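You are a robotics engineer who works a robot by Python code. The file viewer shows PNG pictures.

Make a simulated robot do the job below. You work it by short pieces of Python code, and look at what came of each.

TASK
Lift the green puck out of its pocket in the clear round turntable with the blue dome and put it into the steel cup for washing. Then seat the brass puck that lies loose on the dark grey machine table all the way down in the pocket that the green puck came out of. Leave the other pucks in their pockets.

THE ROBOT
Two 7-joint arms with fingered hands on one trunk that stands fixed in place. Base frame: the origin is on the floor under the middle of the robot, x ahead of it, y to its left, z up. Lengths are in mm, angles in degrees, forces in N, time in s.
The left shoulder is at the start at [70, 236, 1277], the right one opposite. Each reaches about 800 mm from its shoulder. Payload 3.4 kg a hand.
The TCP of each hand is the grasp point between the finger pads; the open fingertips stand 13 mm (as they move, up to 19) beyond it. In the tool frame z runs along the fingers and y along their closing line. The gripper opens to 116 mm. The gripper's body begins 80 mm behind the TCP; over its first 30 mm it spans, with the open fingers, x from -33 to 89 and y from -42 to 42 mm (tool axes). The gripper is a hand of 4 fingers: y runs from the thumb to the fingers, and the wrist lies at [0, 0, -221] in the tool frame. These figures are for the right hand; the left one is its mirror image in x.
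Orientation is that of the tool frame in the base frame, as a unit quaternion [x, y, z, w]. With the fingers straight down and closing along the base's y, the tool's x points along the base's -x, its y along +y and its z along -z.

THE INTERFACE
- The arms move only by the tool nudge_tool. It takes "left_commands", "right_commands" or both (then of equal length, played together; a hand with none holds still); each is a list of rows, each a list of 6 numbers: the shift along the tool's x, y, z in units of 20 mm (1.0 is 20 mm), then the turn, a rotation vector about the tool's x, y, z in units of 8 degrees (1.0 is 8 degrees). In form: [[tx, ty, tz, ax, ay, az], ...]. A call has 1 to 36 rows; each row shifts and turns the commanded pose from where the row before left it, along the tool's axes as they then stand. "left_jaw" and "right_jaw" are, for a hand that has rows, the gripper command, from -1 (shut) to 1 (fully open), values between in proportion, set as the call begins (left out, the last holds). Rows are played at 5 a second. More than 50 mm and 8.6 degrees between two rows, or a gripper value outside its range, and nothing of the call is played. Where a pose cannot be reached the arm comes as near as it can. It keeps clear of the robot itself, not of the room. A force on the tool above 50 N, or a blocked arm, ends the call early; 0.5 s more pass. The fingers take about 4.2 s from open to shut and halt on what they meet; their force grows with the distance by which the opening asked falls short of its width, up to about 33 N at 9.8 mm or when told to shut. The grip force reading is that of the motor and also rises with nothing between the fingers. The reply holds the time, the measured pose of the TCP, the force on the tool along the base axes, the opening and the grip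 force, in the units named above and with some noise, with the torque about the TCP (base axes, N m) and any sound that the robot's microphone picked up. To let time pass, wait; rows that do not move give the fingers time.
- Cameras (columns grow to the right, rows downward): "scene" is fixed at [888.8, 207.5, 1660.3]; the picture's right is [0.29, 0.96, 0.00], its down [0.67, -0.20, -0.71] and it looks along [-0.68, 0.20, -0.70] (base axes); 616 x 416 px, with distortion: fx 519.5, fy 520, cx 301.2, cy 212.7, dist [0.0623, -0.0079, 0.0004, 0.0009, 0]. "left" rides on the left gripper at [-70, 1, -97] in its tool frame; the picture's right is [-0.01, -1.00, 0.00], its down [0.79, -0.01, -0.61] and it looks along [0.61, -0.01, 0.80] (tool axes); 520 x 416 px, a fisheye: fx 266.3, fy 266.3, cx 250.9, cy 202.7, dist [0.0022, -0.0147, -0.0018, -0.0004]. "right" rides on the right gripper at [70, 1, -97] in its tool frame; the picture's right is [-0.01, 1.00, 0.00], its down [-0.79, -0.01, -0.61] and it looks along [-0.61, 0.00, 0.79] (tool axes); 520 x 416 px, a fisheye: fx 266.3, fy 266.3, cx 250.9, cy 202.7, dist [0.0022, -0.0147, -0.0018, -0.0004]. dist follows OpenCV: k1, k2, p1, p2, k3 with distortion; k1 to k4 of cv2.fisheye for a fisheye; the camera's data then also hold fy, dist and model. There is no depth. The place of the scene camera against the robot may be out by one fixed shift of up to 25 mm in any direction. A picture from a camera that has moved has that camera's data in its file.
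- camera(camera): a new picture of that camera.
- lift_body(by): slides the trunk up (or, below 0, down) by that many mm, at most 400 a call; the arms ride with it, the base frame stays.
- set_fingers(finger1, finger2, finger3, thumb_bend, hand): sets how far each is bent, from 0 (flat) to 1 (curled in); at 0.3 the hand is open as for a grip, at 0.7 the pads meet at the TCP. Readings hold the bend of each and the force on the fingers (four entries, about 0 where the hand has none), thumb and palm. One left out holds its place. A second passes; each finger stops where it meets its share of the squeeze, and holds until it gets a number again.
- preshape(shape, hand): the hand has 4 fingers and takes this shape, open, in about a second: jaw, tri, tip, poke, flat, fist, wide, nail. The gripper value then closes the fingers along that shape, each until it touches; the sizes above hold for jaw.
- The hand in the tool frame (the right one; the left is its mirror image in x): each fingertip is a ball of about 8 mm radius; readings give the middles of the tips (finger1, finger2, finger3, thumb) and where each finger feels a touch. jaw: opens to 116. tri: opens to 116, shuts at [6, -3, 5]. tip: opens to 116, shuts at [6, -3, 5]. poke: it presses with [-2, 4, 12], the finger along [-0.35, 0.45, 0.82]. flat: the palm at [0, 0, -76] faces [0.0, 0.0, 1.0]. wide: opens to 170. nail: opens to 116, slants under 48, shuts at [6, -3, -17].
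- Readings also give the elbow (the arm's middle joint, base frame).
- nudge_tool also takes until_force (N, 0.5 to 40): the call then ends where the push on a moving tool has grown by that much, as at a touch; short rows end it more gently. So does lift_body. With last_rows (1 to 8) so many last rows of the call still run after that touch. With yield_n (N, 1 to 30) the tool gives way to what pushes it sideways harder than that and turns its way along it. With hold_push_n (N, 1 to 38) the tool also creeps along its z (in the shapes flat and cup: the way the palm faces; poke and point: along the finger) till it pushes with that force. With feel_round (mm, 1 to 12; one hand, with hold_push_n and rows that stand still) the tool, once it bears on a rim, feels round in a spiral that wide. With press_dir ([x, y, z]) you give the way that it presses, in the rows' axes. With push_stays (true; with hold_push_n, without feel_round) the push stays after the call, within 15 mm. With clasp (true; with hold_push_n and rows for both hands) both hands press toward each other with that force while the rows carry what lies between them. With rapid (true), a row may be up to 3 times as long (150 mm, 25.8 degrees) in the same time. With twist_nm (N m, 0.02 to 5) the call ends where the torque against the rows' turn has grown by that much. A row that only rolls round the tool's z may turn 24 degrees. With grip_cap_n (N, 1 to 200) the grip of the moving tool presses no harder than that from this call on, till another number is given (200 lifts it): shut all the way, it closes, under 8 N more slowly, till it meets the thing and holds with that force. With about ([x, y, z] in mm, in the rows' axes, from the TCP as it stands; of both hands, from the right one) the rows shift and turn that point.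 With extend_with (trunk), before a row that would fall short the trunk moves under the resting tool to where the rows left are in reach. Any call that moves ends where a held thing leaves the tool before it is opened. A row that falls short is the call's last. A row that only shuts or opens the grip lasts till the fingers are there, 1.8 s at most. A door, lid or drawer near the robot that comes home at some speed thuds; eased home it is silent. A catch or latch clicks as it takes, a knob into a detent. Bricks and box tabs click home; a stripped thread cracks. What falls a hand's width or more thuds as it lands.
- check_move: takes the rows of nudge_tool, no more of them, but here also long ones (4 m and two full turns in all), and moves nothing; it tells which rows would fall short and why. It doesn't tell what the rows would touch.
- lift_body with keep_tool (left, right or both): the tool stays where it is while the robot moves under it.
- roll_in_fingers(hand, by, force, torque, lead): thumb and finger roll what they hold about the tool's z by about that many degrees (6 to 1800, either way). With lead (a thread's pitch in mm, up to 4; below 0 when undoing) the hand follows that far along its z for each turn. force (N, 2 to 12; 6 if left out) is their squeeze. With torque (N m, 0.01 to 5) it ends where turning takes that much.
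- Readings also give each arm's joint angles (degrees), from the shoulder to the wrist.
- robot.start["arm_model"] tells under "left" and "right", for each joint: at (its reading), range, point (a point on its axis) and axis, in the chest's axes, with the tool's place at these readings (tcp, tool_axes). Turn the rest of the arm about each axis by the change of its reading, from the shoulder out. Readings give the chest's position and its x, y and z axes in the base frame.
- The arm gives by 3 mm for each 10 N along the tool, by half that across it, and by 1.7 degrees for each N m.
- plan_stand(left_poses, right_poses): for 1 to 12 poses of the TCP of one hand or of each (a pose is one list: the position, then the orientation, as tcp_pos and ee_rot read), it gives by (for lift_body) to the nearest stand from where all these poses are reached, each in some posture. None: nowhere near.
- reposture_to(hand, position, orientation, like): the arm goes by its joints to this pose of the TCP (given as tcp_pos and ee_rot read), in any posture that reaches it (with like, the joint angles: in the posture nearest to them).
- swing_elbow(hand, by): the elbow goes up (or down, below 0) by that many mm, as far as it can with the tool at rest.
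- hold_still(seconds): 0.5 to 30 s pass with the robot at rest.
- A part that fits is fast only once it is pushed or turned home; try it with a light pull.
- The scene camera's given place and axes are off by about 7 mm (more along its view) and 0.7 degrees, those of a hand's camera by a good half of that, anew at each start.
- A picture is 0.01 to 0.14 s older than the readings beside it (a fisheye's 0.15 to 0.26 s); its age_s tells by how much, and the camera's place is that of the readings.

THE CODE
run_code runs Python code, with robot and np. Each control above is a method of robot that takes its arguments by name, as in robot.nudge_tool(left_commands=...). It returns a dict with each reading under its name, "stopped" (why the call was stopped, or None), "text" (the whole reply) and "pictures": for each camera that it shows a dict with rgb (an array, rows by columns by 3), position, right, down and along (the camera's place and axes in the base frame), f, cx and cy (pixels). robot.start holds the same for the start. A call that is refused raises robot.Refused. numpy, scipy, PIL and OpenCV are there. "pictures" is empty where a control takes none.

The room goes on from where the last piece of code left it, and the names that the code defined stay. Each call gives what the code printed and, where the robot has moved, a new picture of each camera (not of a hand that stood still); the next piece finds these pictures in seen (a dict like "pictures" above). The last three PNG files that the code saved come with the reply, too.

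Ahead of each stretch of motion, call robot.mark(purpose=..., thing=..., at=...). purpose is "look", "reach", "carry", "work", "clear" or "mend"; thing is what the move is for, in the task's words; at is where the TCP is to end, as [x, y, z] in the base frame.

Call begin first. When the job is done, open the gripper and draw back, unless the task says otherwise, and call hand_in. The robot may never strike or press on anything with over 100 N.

Request:
begin()

```text
The code runs in /workdir/runs/start0.
clock: 0.0
left_tcp_pos: [309.6, 359.3, 1237.4]
left_ee_rot: [0.0, 1.0, 0.0, 0.0]
left_force: [0.1, 0.0, 0.7]
left_wrist_torque: [0.01, -0.05, 0.02]
left_width: 115.9
left_gripper_force: 0.0
left_shape: jaw
left_bend: [0.3, 0.3, 0.3, 0.3]
left_finger forces: [0.1, 0.1, 0.0, 0.1, 0.0, 0.1]
left_fingertips: [[-18.6, 65.8, 4.6], [19.0, 65.9, 5.0], [18.7, -66.1, 5.2], [-18.6, -65.5, 4.3]]
left_joint angles: [27.4, 126.7, -5.9, 123.8, -49.1, 91.3, -66.7]
left_elbow: [20.8, 456.3, 1433.0]
right_tcp_pos: [437.2, 83.3, 1183.0]
right_ee_rot: [0.0, 1.0, 0.0, -0.001]
right_force: [0.1, -0.3, 0.2]
right_wrist_torque: [0.03, -0.01, -0.05]
right_width: 115.7
right_gripper_force: 0.0
right_shape: jaw
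right_bend: [0.3, 0.3, 0.3, 0.3]
right_finger forces: [0.0, 0.0, 0.0, 0.0, 0.1, 0.0]
right_fingertips: [[18.7, 66.0, 5.1], [-18.8, 66.8, 5.0], [-19.3, -66.4, 5.5], [18.8, -65.8, 4.5]]
right_joint angles: [111.7, -1.5, -93.0, 71.9, -68.3, 93.4, 163.5]
right_elbow: [324.9, -198.6, 1377.7]
trunk travel left (down, up): [-784.0, 156.0]
chest position: [3.6, 2.6, 1277.9]
chest axes: [[1.0, 0.0, -0.002], [0.0, 1.0, -0.0016], [0.002, 0.0016, 1.0]]
at 0 s; pictures: scene, right, left
```

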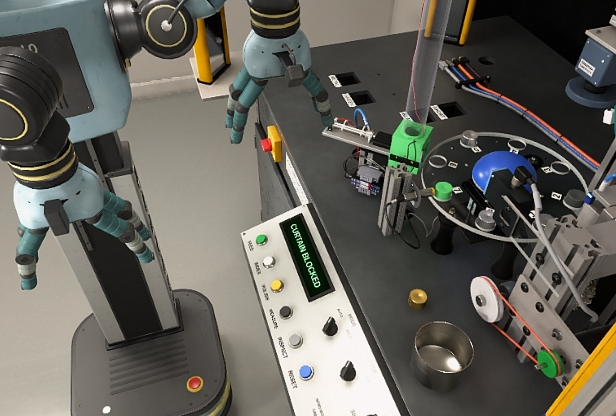

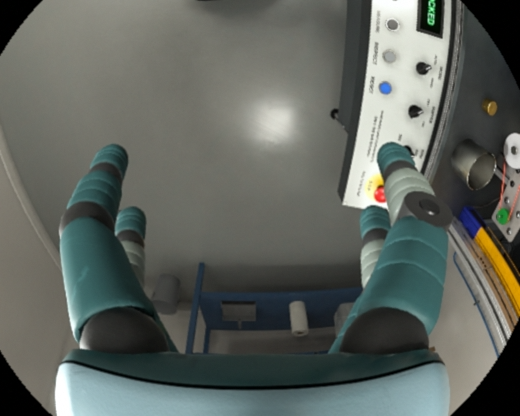

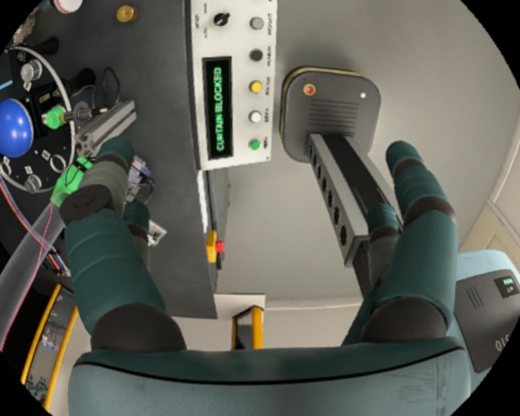

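```python
import cv2, json
from PIL import Image
S=robot.start
print(S.keys())
for k,p in S['pictures'].items():
    print(k,{a:(b if a!='rgb' else b.shape) for a,b in p.items()})
print(S['arm_model'])
def up(rgb,box,sc,name):
    x0,y0,x1,y1=box
    im=cv2.resize(np.ascontiguousarray(rgb[y0:y1,x0:x1]),None,fx=sc,fy=sc,interpolation=cv2.INTER_CUBIC)
    Image.fromarray(im).save(name)
up(S['pictures']['scene']['rgb'],(0,0,616,416),2.5,'a.png')
up(S['pictures']['scene']['rgb'],(366,100,616,290),6,'b.png')
up(S['pictures']['left']['rgb'],(0,0,200,260),5,'c.png')
```

```text
dict_keys(['stopped', 'text', 'clock', 'left_tcp_pos', 'left_ee_rot', 'left_force', 'left_wrist_torque', 'left_width', 'left_gripper_force', 'left_shape', 'left_bend', 'left_finger forces', 'left_fingertips', 'left_joint angles', 'left_elbow', 'right_tcp_pos', 'right_ee_rot', 'right_force', 'right_wrist_torque', 'right_width', 'right_gripper_force', 'right_shape', 'right_bend', 'right_finger forces', 'right_fingertips', 'right_joint angles', 'right_elbow', 'trunk travel left (down, up)', 'chest position', 'chest axes', 'pictures', 'arm_model'])
scene {'position': array([ 888.8,  207.5, 1660.3]), 'right': array([0.2862, 0.9582, 0.    ]), 'down': array([ 0.6739, -0.2013, -0.7109]), 'along': array([-0.6811,  0.2034, -0.7033]), 'f': 519.5, 'cx': 301.2, 'cy': 212.7, 'fy': 520.0, 'dist': array([ 0.0623, -0.0079,  0.0004,  0.0009,  0.    ]), 'model': 'radial', 'age_s': 0.068, 'rgb': (416, 616, 3)}
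right {'position': array([ 367.8,   84. , 1281.1]), 'right': array([ 0.0088,  1.    , -0.0019]), 'down': array([ 0.7952, -0.0059,  0.6064]), 'along': array([ 0.6063, -0.0068, -0.7952]), 'f': 266.3, 'cx': 250.9, 'cy': 202.7, 'fy': 266.3, 'dist': array([ 0.0022, -0.0147, -0.0018, -0.0004]), 'model': 'fisheye', 'age_s': 0.192, 'rgb': (416, 520, 3)}
left {'position': array([ 381.8,  359.7, 1333.3]), 'right': array([ 9.3e-03, -1.0e+00,  6.0e-04]), 'down': array([-0.7952, -0.0071,  0.6062]), 'along': array([-0.6062, -0.0061, -0.7953]), 'f': 266.3, 'cx': 250.9, 'cy': 202.7, 'fy': 266.3, 'dist': array([ 0.0022, -0.0147, -0.0018, -0.0004]), 'model': 'fisheye', 'age_s': 0.248, 'rgb': (416, 520, 3)}
{'left': {'at': [27.39, 126.75, -5.88, 123.82, -49.15, 91.28, -66.71], 'range': [[-66.0, 170.0], [-23.0, 147.0], [-147.0, 147.0], [2.0, 144.0], [-164.0, 164.0], [-115.0, 115.0], [-172.0, 172.0]], 'point': [[67.4, 167.1, 0.5], [67.4, 234.0, 0.6], [44.7, 299.7, 44.3], [18.2, 454.7, 157.2], [115.5, 436.3, 178.5], [305.0, 354.8, 183.6], [305.3, 354.9, 128.6]], 'axis': [[0.0, -1.0, -0.0016], [0.887, -0.0007, 0.4618], [0.2763, -0.8004, -0.532], [0.2772, 0.5964, -0.7533], [-0.9183, 0.3951, -0.0251], [0.3951, 0.9186, 0.0043], [-0.0042, -0.0028, 1.0]], 'slides': [False, False, False, False, False, False, False], 'tcp': [306.0, 355.4, -37.8], 'tool_axes': [[-1.0, -0.0002, -0.0042], [-0.0002, 1.0, 0.0028], [0.0042, 0.0028, -1.0]]}, 'right': {'at': [111.73, -1.48, -93.0, 71.94, -68.3, 93.35, 163.5], 'range': [[-66.0, 170.0], [-23.0, 147.0], [-147.0, 147.0], [2.0, 144.0], [-164.0, 164.0], [-115.0, 115.0], [-172.0, 172.0]], 'point': [[67.4, -171.3, -0.1], [67.4, -238.2, -0.2], [143.5, -236.1, 30.4], [321.1, -202.6, 100.0], [373.9, -117.9, 116.6], [432.4, 79.6, 129.3], [432.6, 79.8, 74.3]], 'axis': [[0.0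, -1.0, -0.0016], [0.3721, 0.0015, -0.9282], [0.9279, 0.0253, 0.372], [-0.3729, 0.0508, 0.9265], [0.2833, 0.957, 0.0616], [-0.9588, 0.284, -0.0024], [0.0031, 0.0023, -1.0]], 'slides': [False, False, False, False, False, False, False], 'tcp': [433.1, 80.2, -92.1], 'tool_axes': [[-1.0, 0.0, -0.0031], [0.0, 1.0, 0.0023], [0.0031, 0.0023, -1.0]]}}
at 0 s; pictures: a.png, b.png, c.png
```

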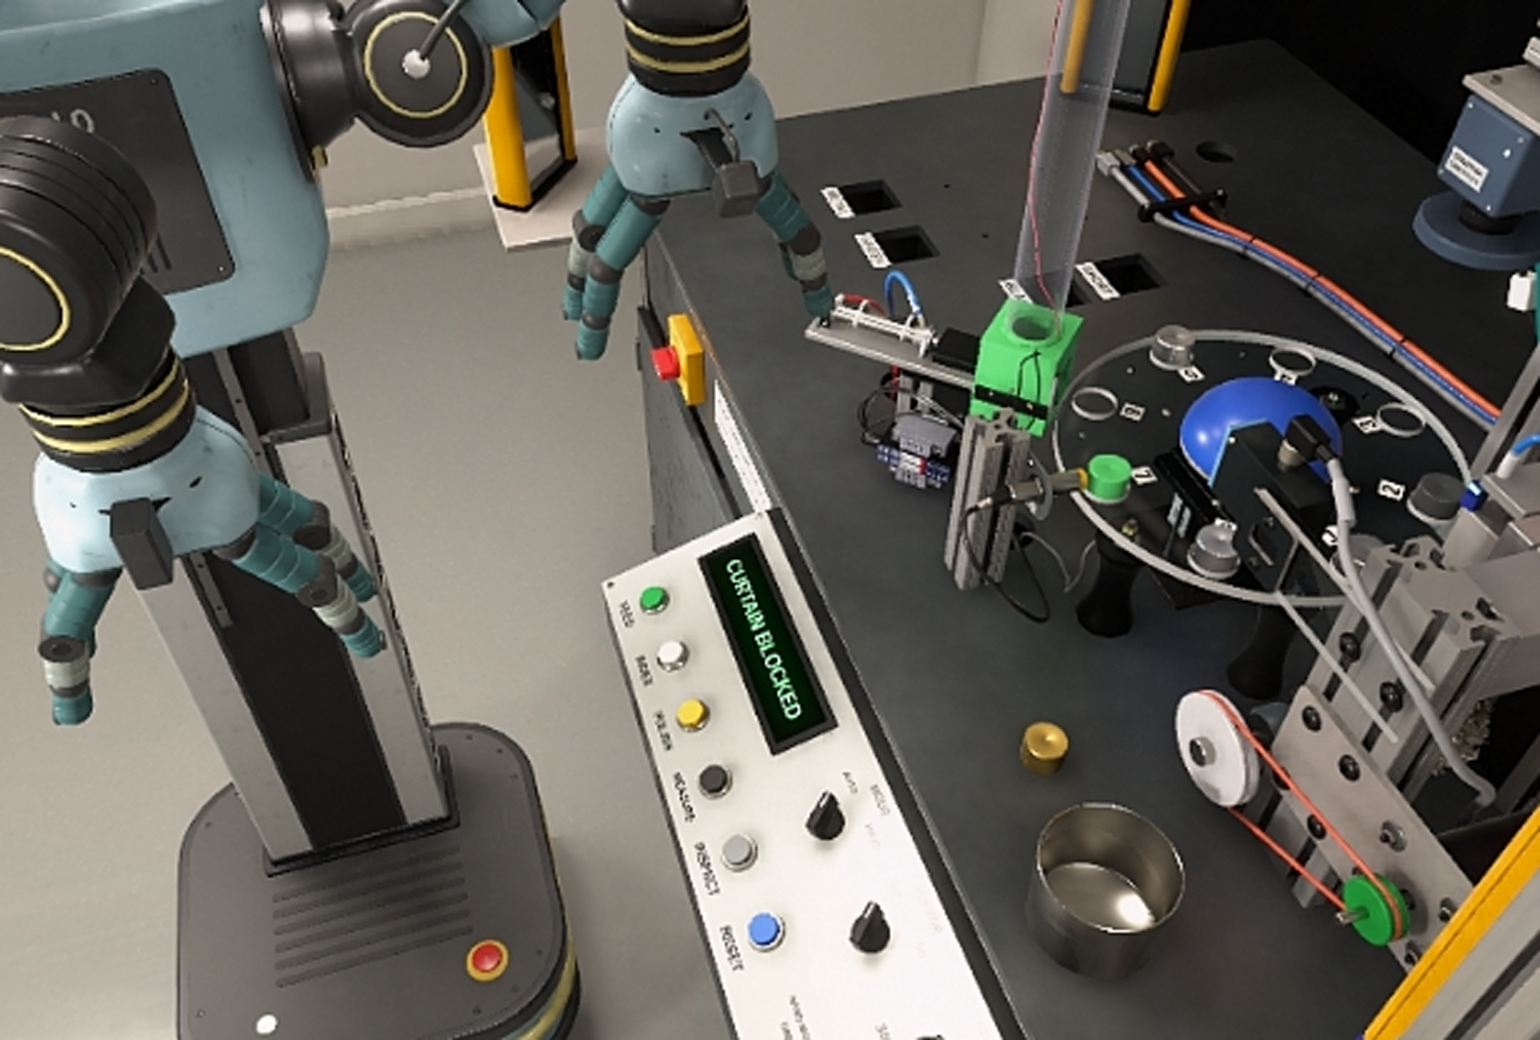

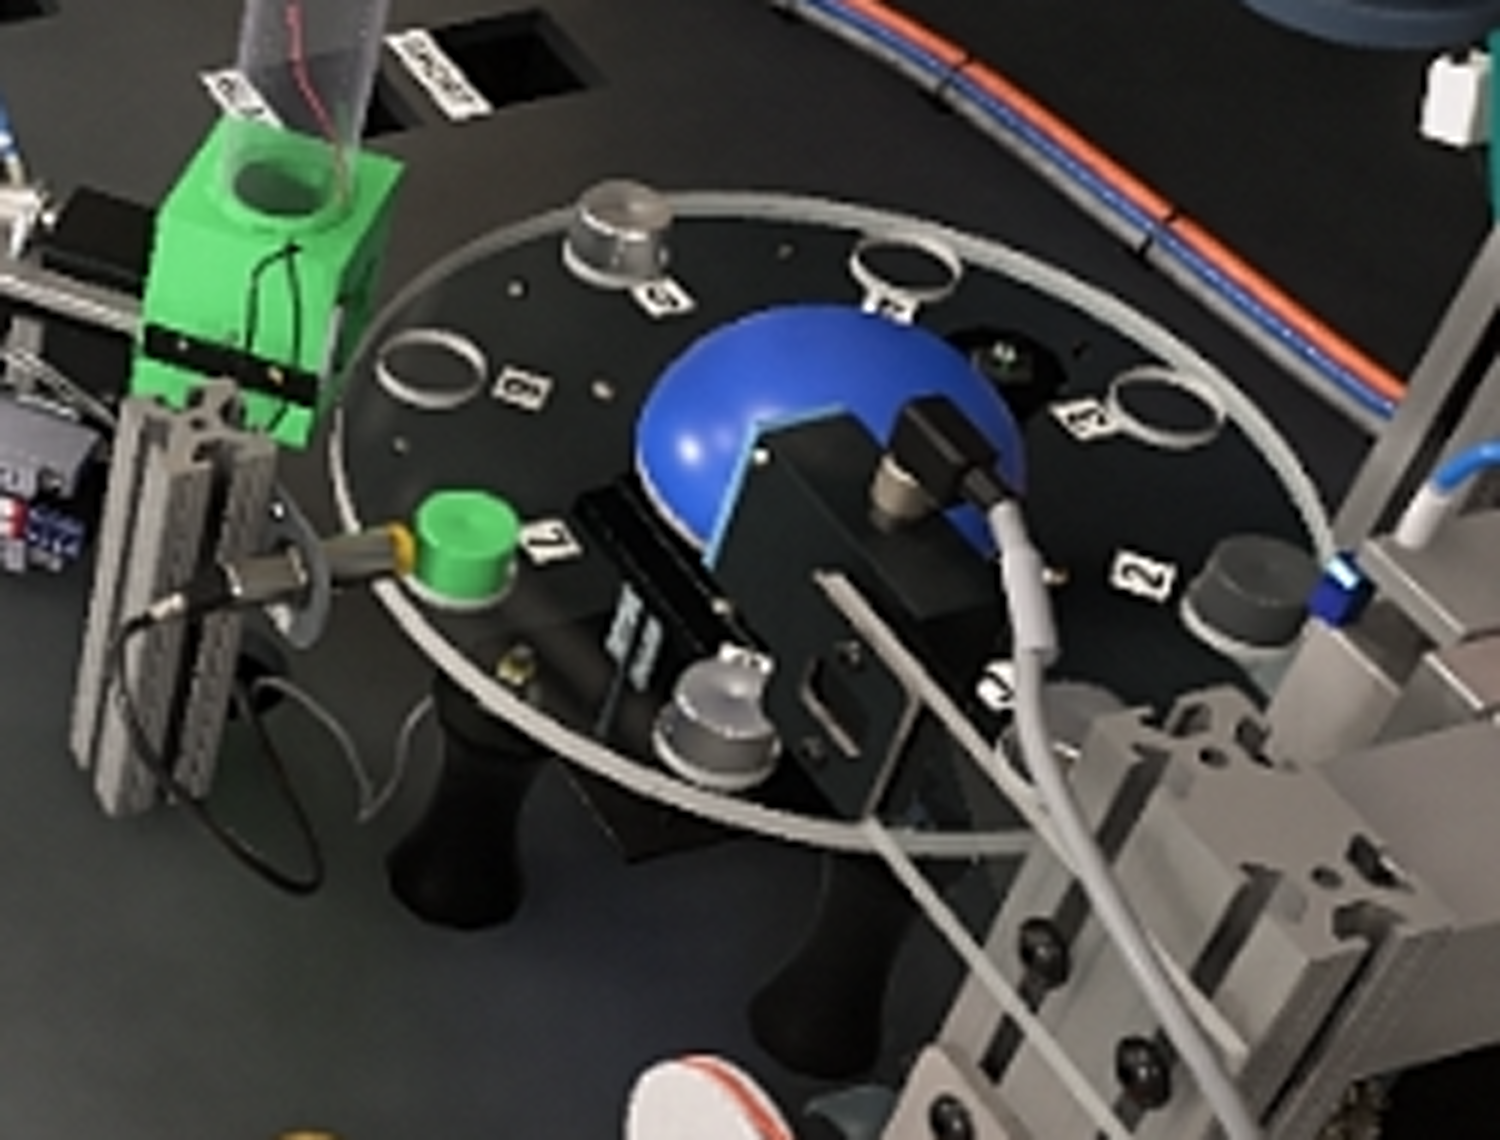

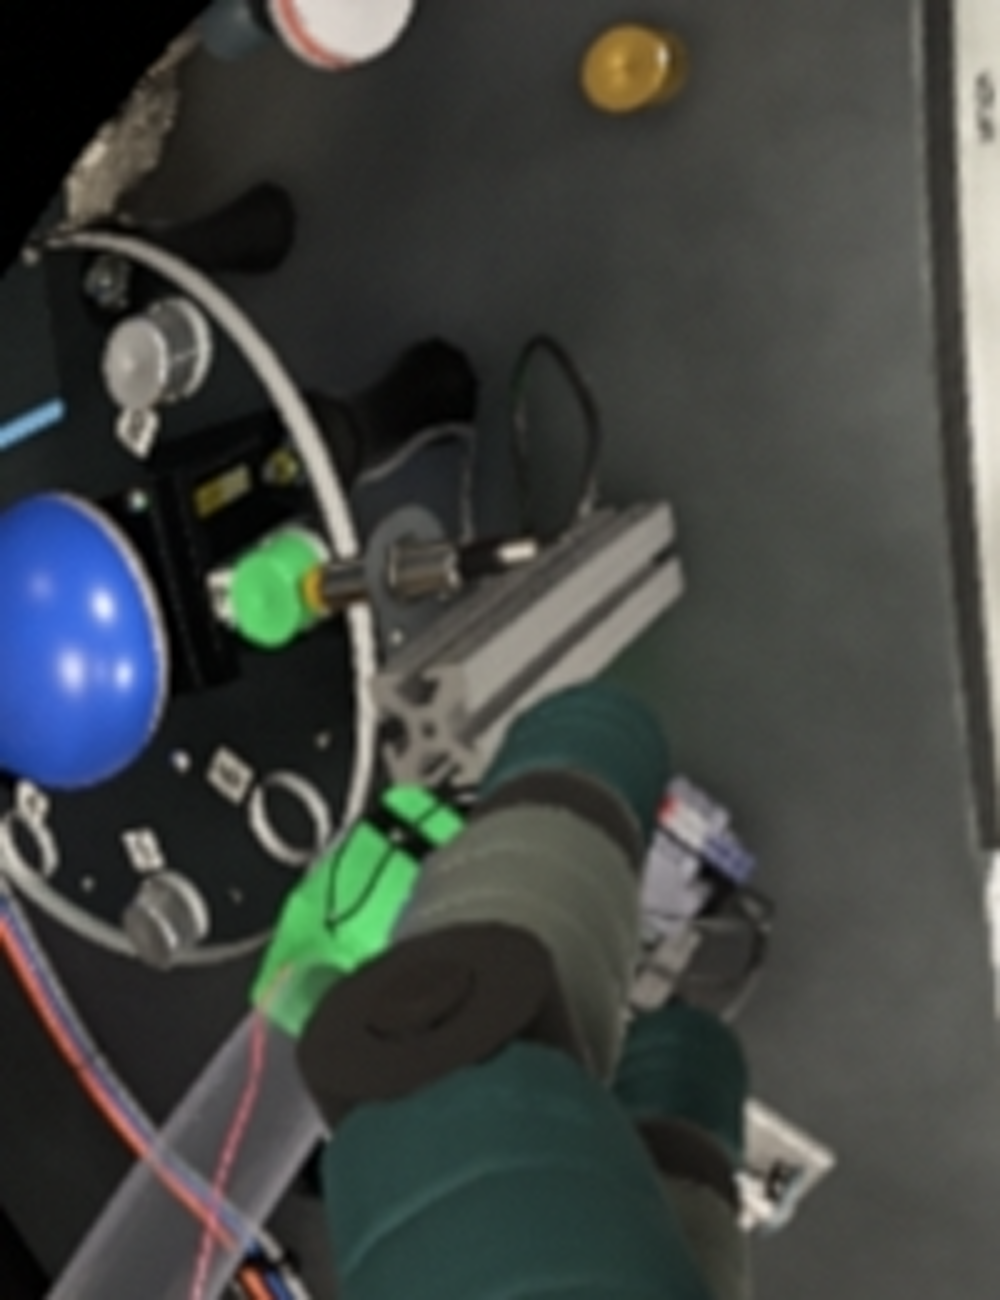

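```python
from scipy.spatial.transform import Rotation as Rot
def ray(p,uv):
    K=np.array([[p['f'],0,p['cx']],[0,p['fy'],p['cy']],[0,0,1.]])
    pt=np.array(uv,float).reshape(-1,1,2)
    if p['model']=='fisheye':
        xy=(pt.reshape(-1,2)-[p['cx'],p['cy']])/[p['f'],p['fy']]
        td=np.linalg.norm(xy,axis=1); th=td.copy(); k=p['dist']
        for _ in range(30):
            th=th-(th*(1+k[0]*th**2+k[1]*th**4+k[2]*th**6+k[3]*th**8)-td)/(1+3*k[0]*th**2+5*k[1]*th**4+7*k[2]*th**6+9*k[3]*th**8)
        d=np.c_[xy/np.maximum(td,1e-9)[:,None]*np.sin(th)[:,None],np.cos(th)]
    else:
        n=cv2.undistortPoints(pt,K,np.array(p['dist'])).reshape(-1,2)
        d=np.c_[n,np.ones(len(n))]
    R=np.array([p['right'],p['down'],p['along']])
    d=d@R; d/=np.linalg.norm(d,axis=1)[:,None]
    return d[0] if len(d)==1 else d
def proj(p,X):
    X=np.atleast_2d(np.array(X,float))
    R=np.array([p['right'],p['down'],p['along']])
    c=(X-p['position'])@R.T
    k=p['dist']
    if p['model']=='fisheye':
        r=np.linalg.norm(c[:,:2],axis=1); th=np.arctan2(r,c[:,2])
        td=th*(1+k[0]*th**2+k[1]*th**4+k[2]*th**6+k[3]*th**8)
        xy=c[:,:2]/np.maximum(r,1e-9)[:,None]*td[:,None]
    else:
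        x=c[:,0]/c[:,2];y=c[:,1]/c[:,2];r2=x*x+y*y
        f=1+k[0]*r2+k[1]*r2**2+k[4]*r2**3
        xy=np.c_[x*f+2*k[2]*x*y+k[3]*(r2+2*x*x),y*f+k[2]*(r2+2*y*y)+2*k[3]*x*y]
    uv=xy*[p['f'],p['fy']]+[p['cx'],p['cy']]
    return uv[0] if len(uv)==1 else uv
def tri(obs):
    A=np.zeros((3,3));b=np.zeros(3)
    for p,uv in obs:
        d=ray(p,uv);M=np.eye(3)-np.outer(d,d);A+=M;b+=M@p['position']
    X=np.linalg.solve(A,b)
    res=[round(float(np.linalg.norm(np.cross(X-p['position'],ray(p,uv)))),1) for p,uv in obs]
    return X.round(1),res
def onz(p,uv,z):
    d=ray(p,uv);return (p['position']+d*(z-p['position'][2])/d[2]).round(1)
def avg(cam,n=8):
    ps=[robot.camera(camera=cam)['pictures'][cam] for i in range(n)]
    p=dict(ps[-1]); p['rgb']=np.mean([q['rgb'].astype(float) for q in ps],axis=0).round().astype(np.uint8)
    for k in ['position','right','down','along']:
        p[k]=np.mean([q[k] for q in ps],axis=0)
    return p
sc0=avg('scene');L0=avg('left');R0=avg('right')
def upg(rgb,box,sc,name,gamma=1.0,step=10,pts=None):
    x0,y0,x1,y1=box
    src=(255*(rgb[y0:y1,x0:x1]/255.)**gamma).astype(np.uint8)
    im=cv2.resize(np.ascontiguousarray(src),None,fx=sc,fy=sc,interpolation=cv2.INTER_CUBIC)
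    for x in range((x0//step+1)*step,x1,step):
        X=int((x-x0+.5)*sc);cv2.line(im,(X,0),(X,8),(255,255,0),1);cv2.putText(im,str(x),(X-12,20),0,0.4,(255,255,0),1)
    for y in range((y0//step+1)*step,y1,step):
        Y=int((y-y0+.5)*sc);cv2.line(im,(0,Y),(8,Y),(255,255,0),1);cv2.putText(im,str(y),(10,Y+4),0,0.4,(255,255,0),1)
    if pts is not None:
        for q,col in pts:
            for u,v in np.atleast_2d(q):
                cv2.circle(im,(int(round((u-x0+.5)*sc)),int(round((v-y0+.5)*sc))),1,col,-1)
    Image.fromarray(im).save(name)
upg(sc0['rgb'],(366,100,566,280),7,'a.png',0.7)
upg(L0['rgb'],(0,0,160,220),6,'b.png',0.7)
upg(R0['rgb'],(420,70,520,240),7,'c.png',0.7)
print(robot.camera(camera='scene')['text'])
```

```text
taken
at 0 s; pictures: a.png, b.png, c.png
```

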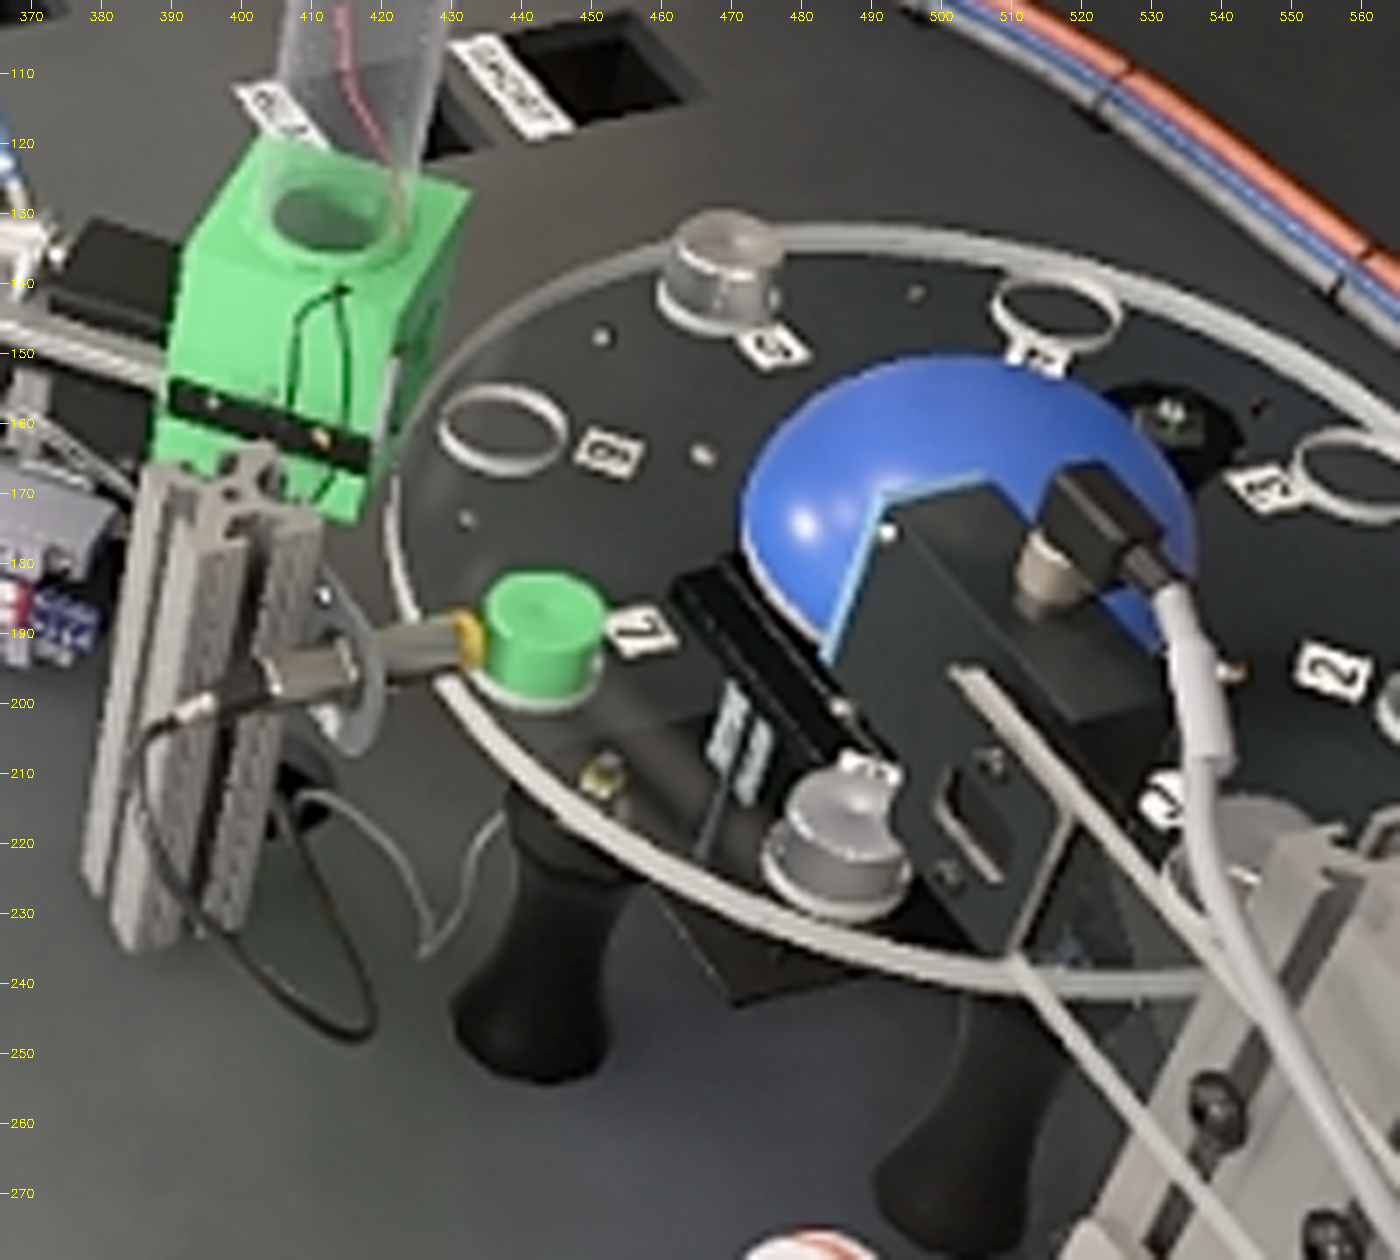

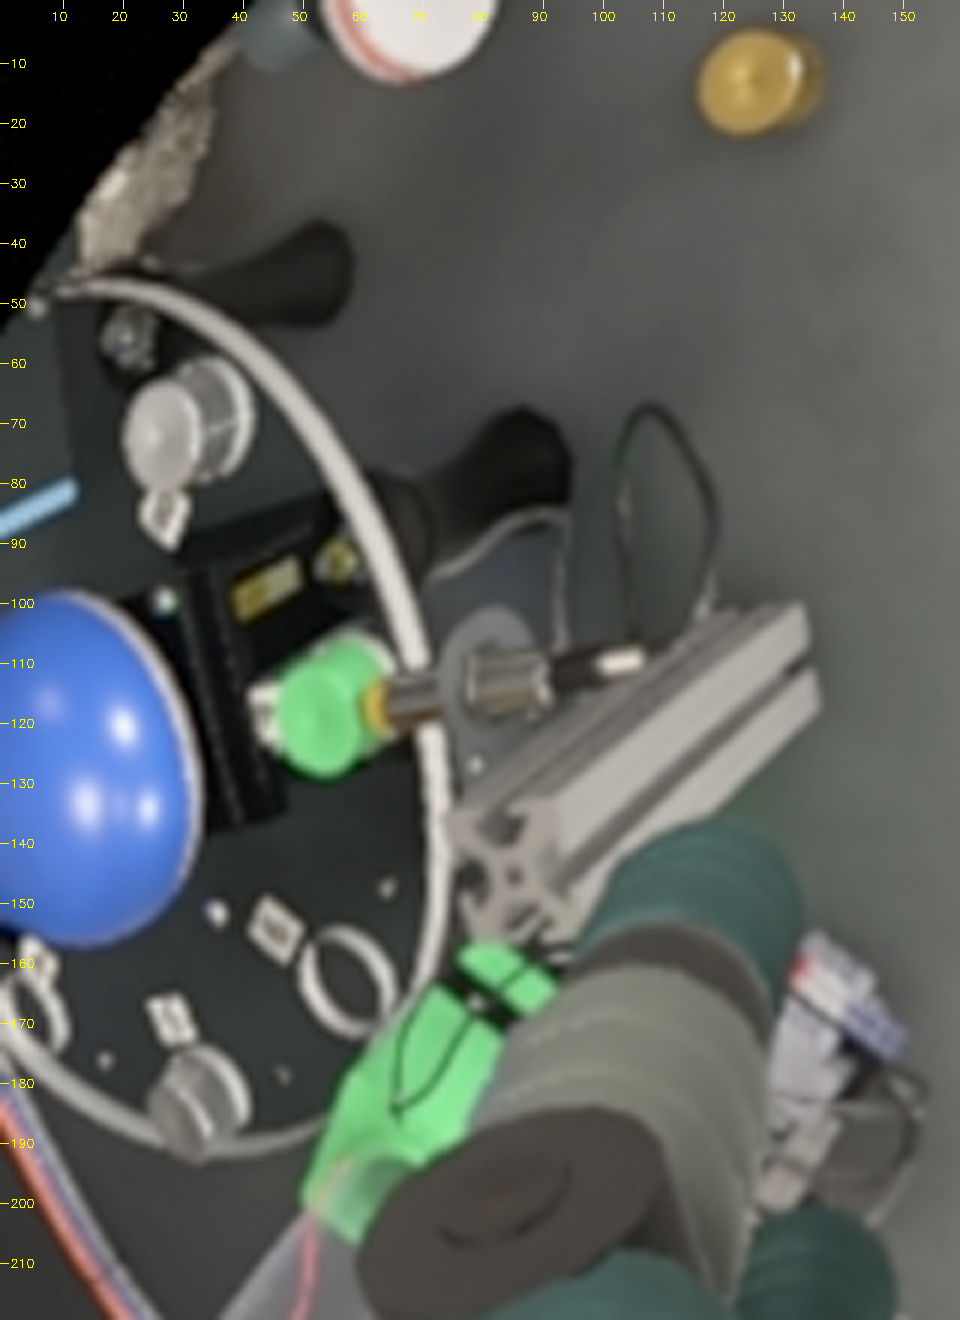

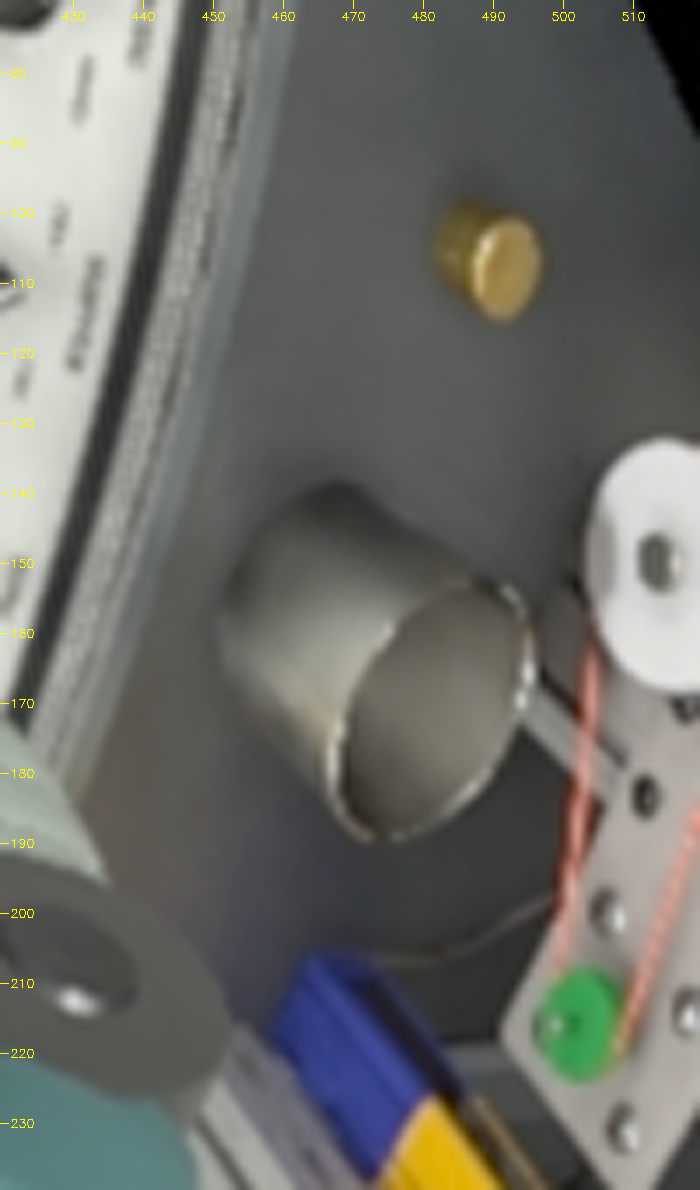

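```python
upg(sc0['rgb'],(390,260,616,416),6,'a.png',0.7)
upg(sc0['rgb'],(230,200,400,416),5,'b.png',1)
im=np.hstack([L0['rgb'][0:180,180:300],R0['rgb'][0:180,350:470]])
upg(im,(0,0,240,180),6,'c.png',1)
P={'green top':[(sc0,(443.3,186.5)),(L0,(53.5,119))],
'puck8 top':[(sc0,(486,215.5)),(L0,(26,72.5))],
'puck5 top':[(sc0,(469.5,134.5)),(L0,(29.5,186.5))],
'pocket6':[(sc0,(437.3,160.8)),(L0,(57.5,163))],
'label6':[(sc0,(452.7,164)),(L0,(45.5,154.3))],
'post top':[(sc0,(398.5,170.2)),(L0,(85.2,145.5))],
'brass':[(sc0,(417.7,295.5)),(L0,(124.5,13.3)),(R0,(491.8,107.8))],
'brassLR':[(L0,(124.5,13.3)),(R0,(491.8,107.8))],
'sensor tip':[(sc0,(433,190.7)),(L0,(61.5,117.5))],
'sensor tail':[(sc0,(393,200.5)),(L0,(103,109.5))],
'wire':[(sc0,(414.5,141)),(L0,(65.7,184.3))],
'cup rim':[(sc0,(444,347)),(R0,(481,171))],
}
for k,o in P.items(): print(k,*tri(o))
```

```text
green top [ 295.9  645.4 1032.9] [6.5, 6.5]
puck8 top [ 377.9  684.2 1029.3] [4.5, 4.5]
puck5 top [ 179.2  762.8 1035.6] [9.1, 9.1]
pocket6 [ 217.2  676.3 1022.4] [7.0, 7.0]
label6 [ 234.6  699.3 1021.8] [7.7, 7.7]
post top [ 264.   569.8 1066.3] [4.1, 4.1]
brass [426.4 556.7 908.6] [7.7, 4.3, 7.7]
brassLR [430.9 567.  890.5] [1.5, 1.5]
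sensor tip [ 296.3  627.3 1030.7] [3.9, 3.9]
sensor tail [ 299.3  549.5 1032.7] [2.3, 2.3]
wire [ 208.7  624.3 1074.2] [7.0, 7.0]
cup rim [546.8 534.4 947.8] [5.9, 5.9]
at 0 s; pictures: a.png, b.png, c.png
```

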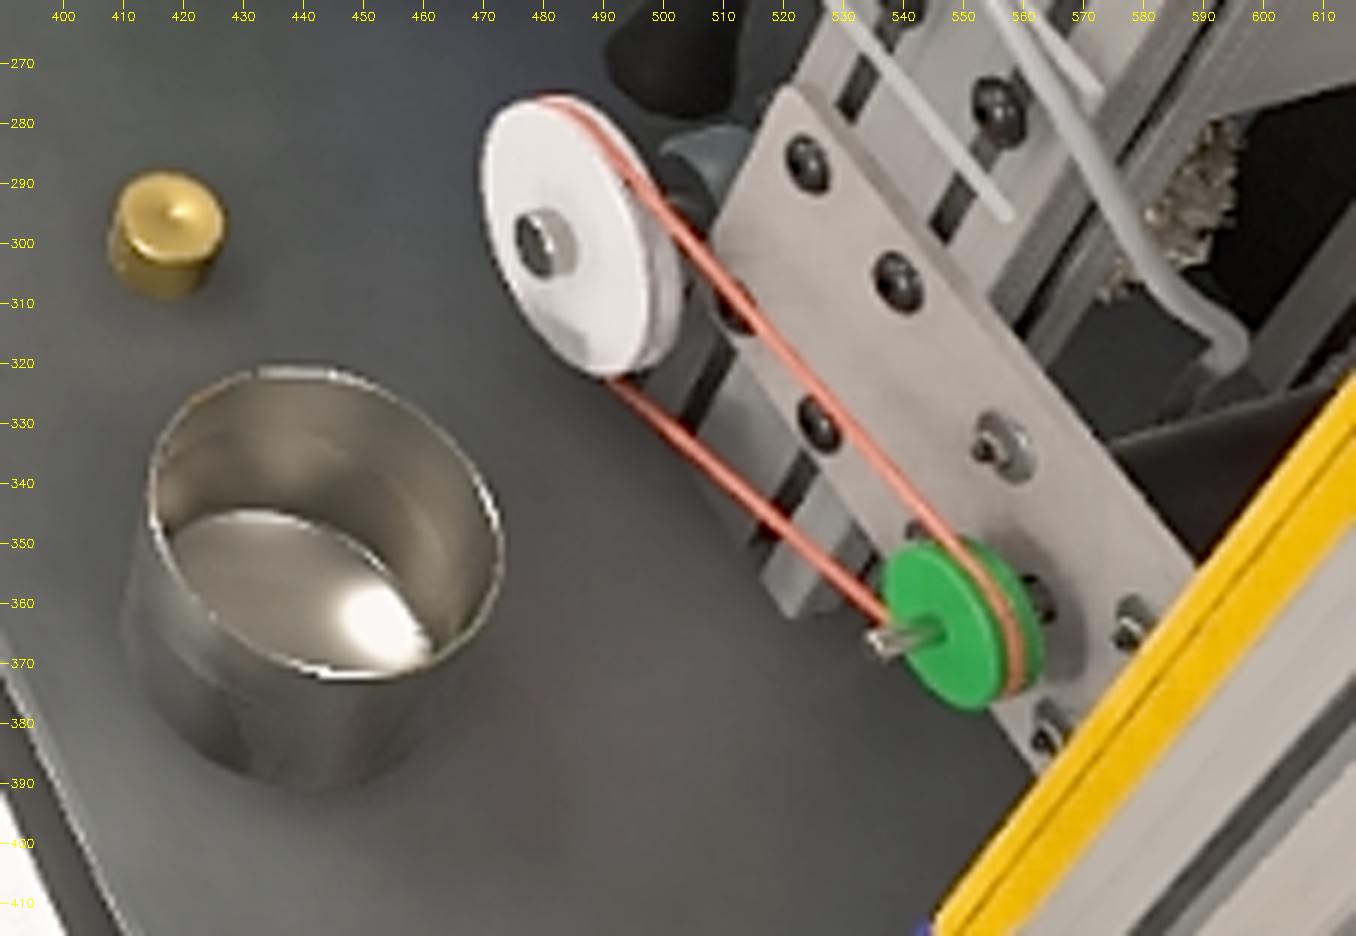

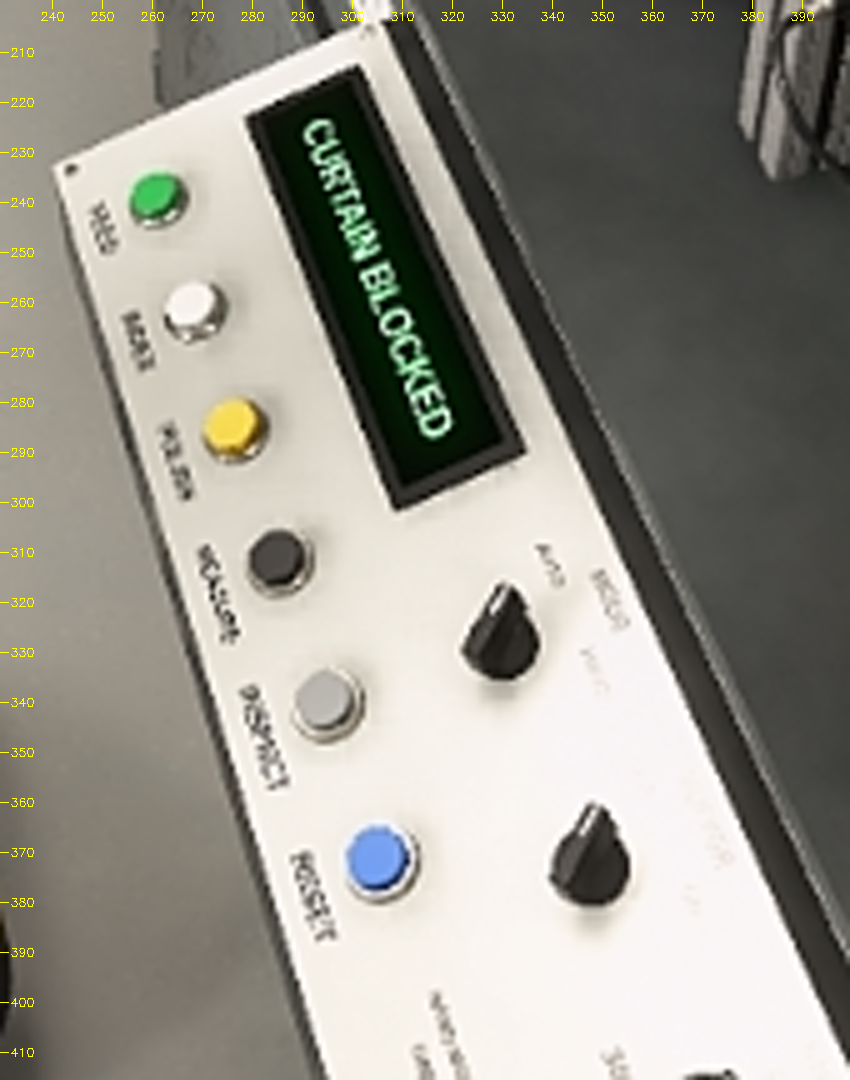

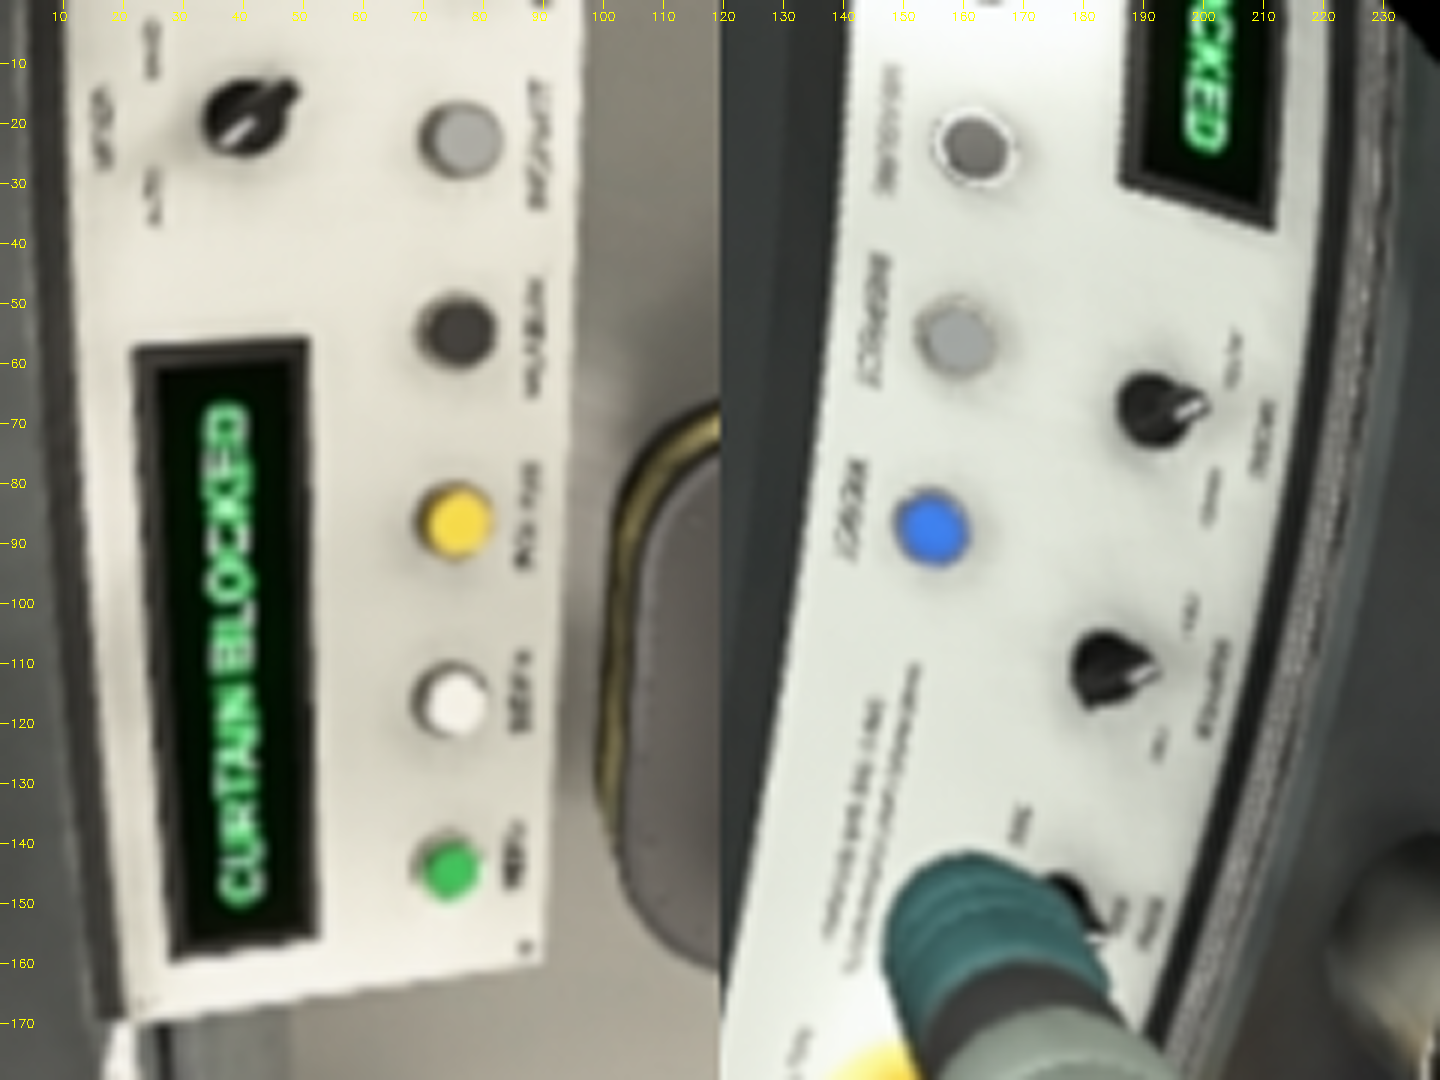

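```python
def tips(r,h):
    R=Rot.from_quat(r[h+'_ee_rot']).as_matrix()
    return np.array(r[h+'_fingertips'])@R.T+np.array(r[h+'_tcp_pos'])
def ballpts(p,C,r=8,n=40):
    d=C-p['position'];d/=np.linalg.norm(d);a=np.cross(d,[0.1,0.2,1]);a/=np.linalg.norm(a);b=np.cross(d,a)
    t=np.linspace(0,2*np.pi,n)
    return proj(p,np.vstack([C,C+r*(np.outer(np.cos(t),a)+np.outer(np.sin(t),b))]))
TL=tips(S,'left');TR=tips(S,'right')
print(proj(sc0,TL),proj(sc0,TR),proj(L0,TL))
upg(sc0['rgb'],(210,70,350,160),9,'a.png',0.7,pts=[(ballpts(sc0,c),(255,0,0)) for c in TL])
upg(sc0['rgb'],(0,210,170,305),8,'b.png',0.7,pts=[(ballpts(sc0,c),(255,0,0)) for c in TR])
upg(L0['rgb'],(80,120,440,250),4,'c.png',0.7,pts=[(ballpts(L0,c),(255,0,0)) for c in TL])
```

```text
[[335.63437626 128.34405424]
 [327.08894502 113.85097849]
 [237.37252537 129.52887906]
 [243.40933734 144.64126125]] [[147.79015344 243.12487368]
 [151.14260817 265.45037026]
 [ 29.5600706  292.92797172]
 [ 32.11707169 266.97810432]] [[110.30127254 162.70084063]
 [129.50524588 222.60980576]
 [370.38045454 223.59098324]
 [389.96518064 165.13441295]]
at 0 s; pictures: a.png, b.png, c.png
```

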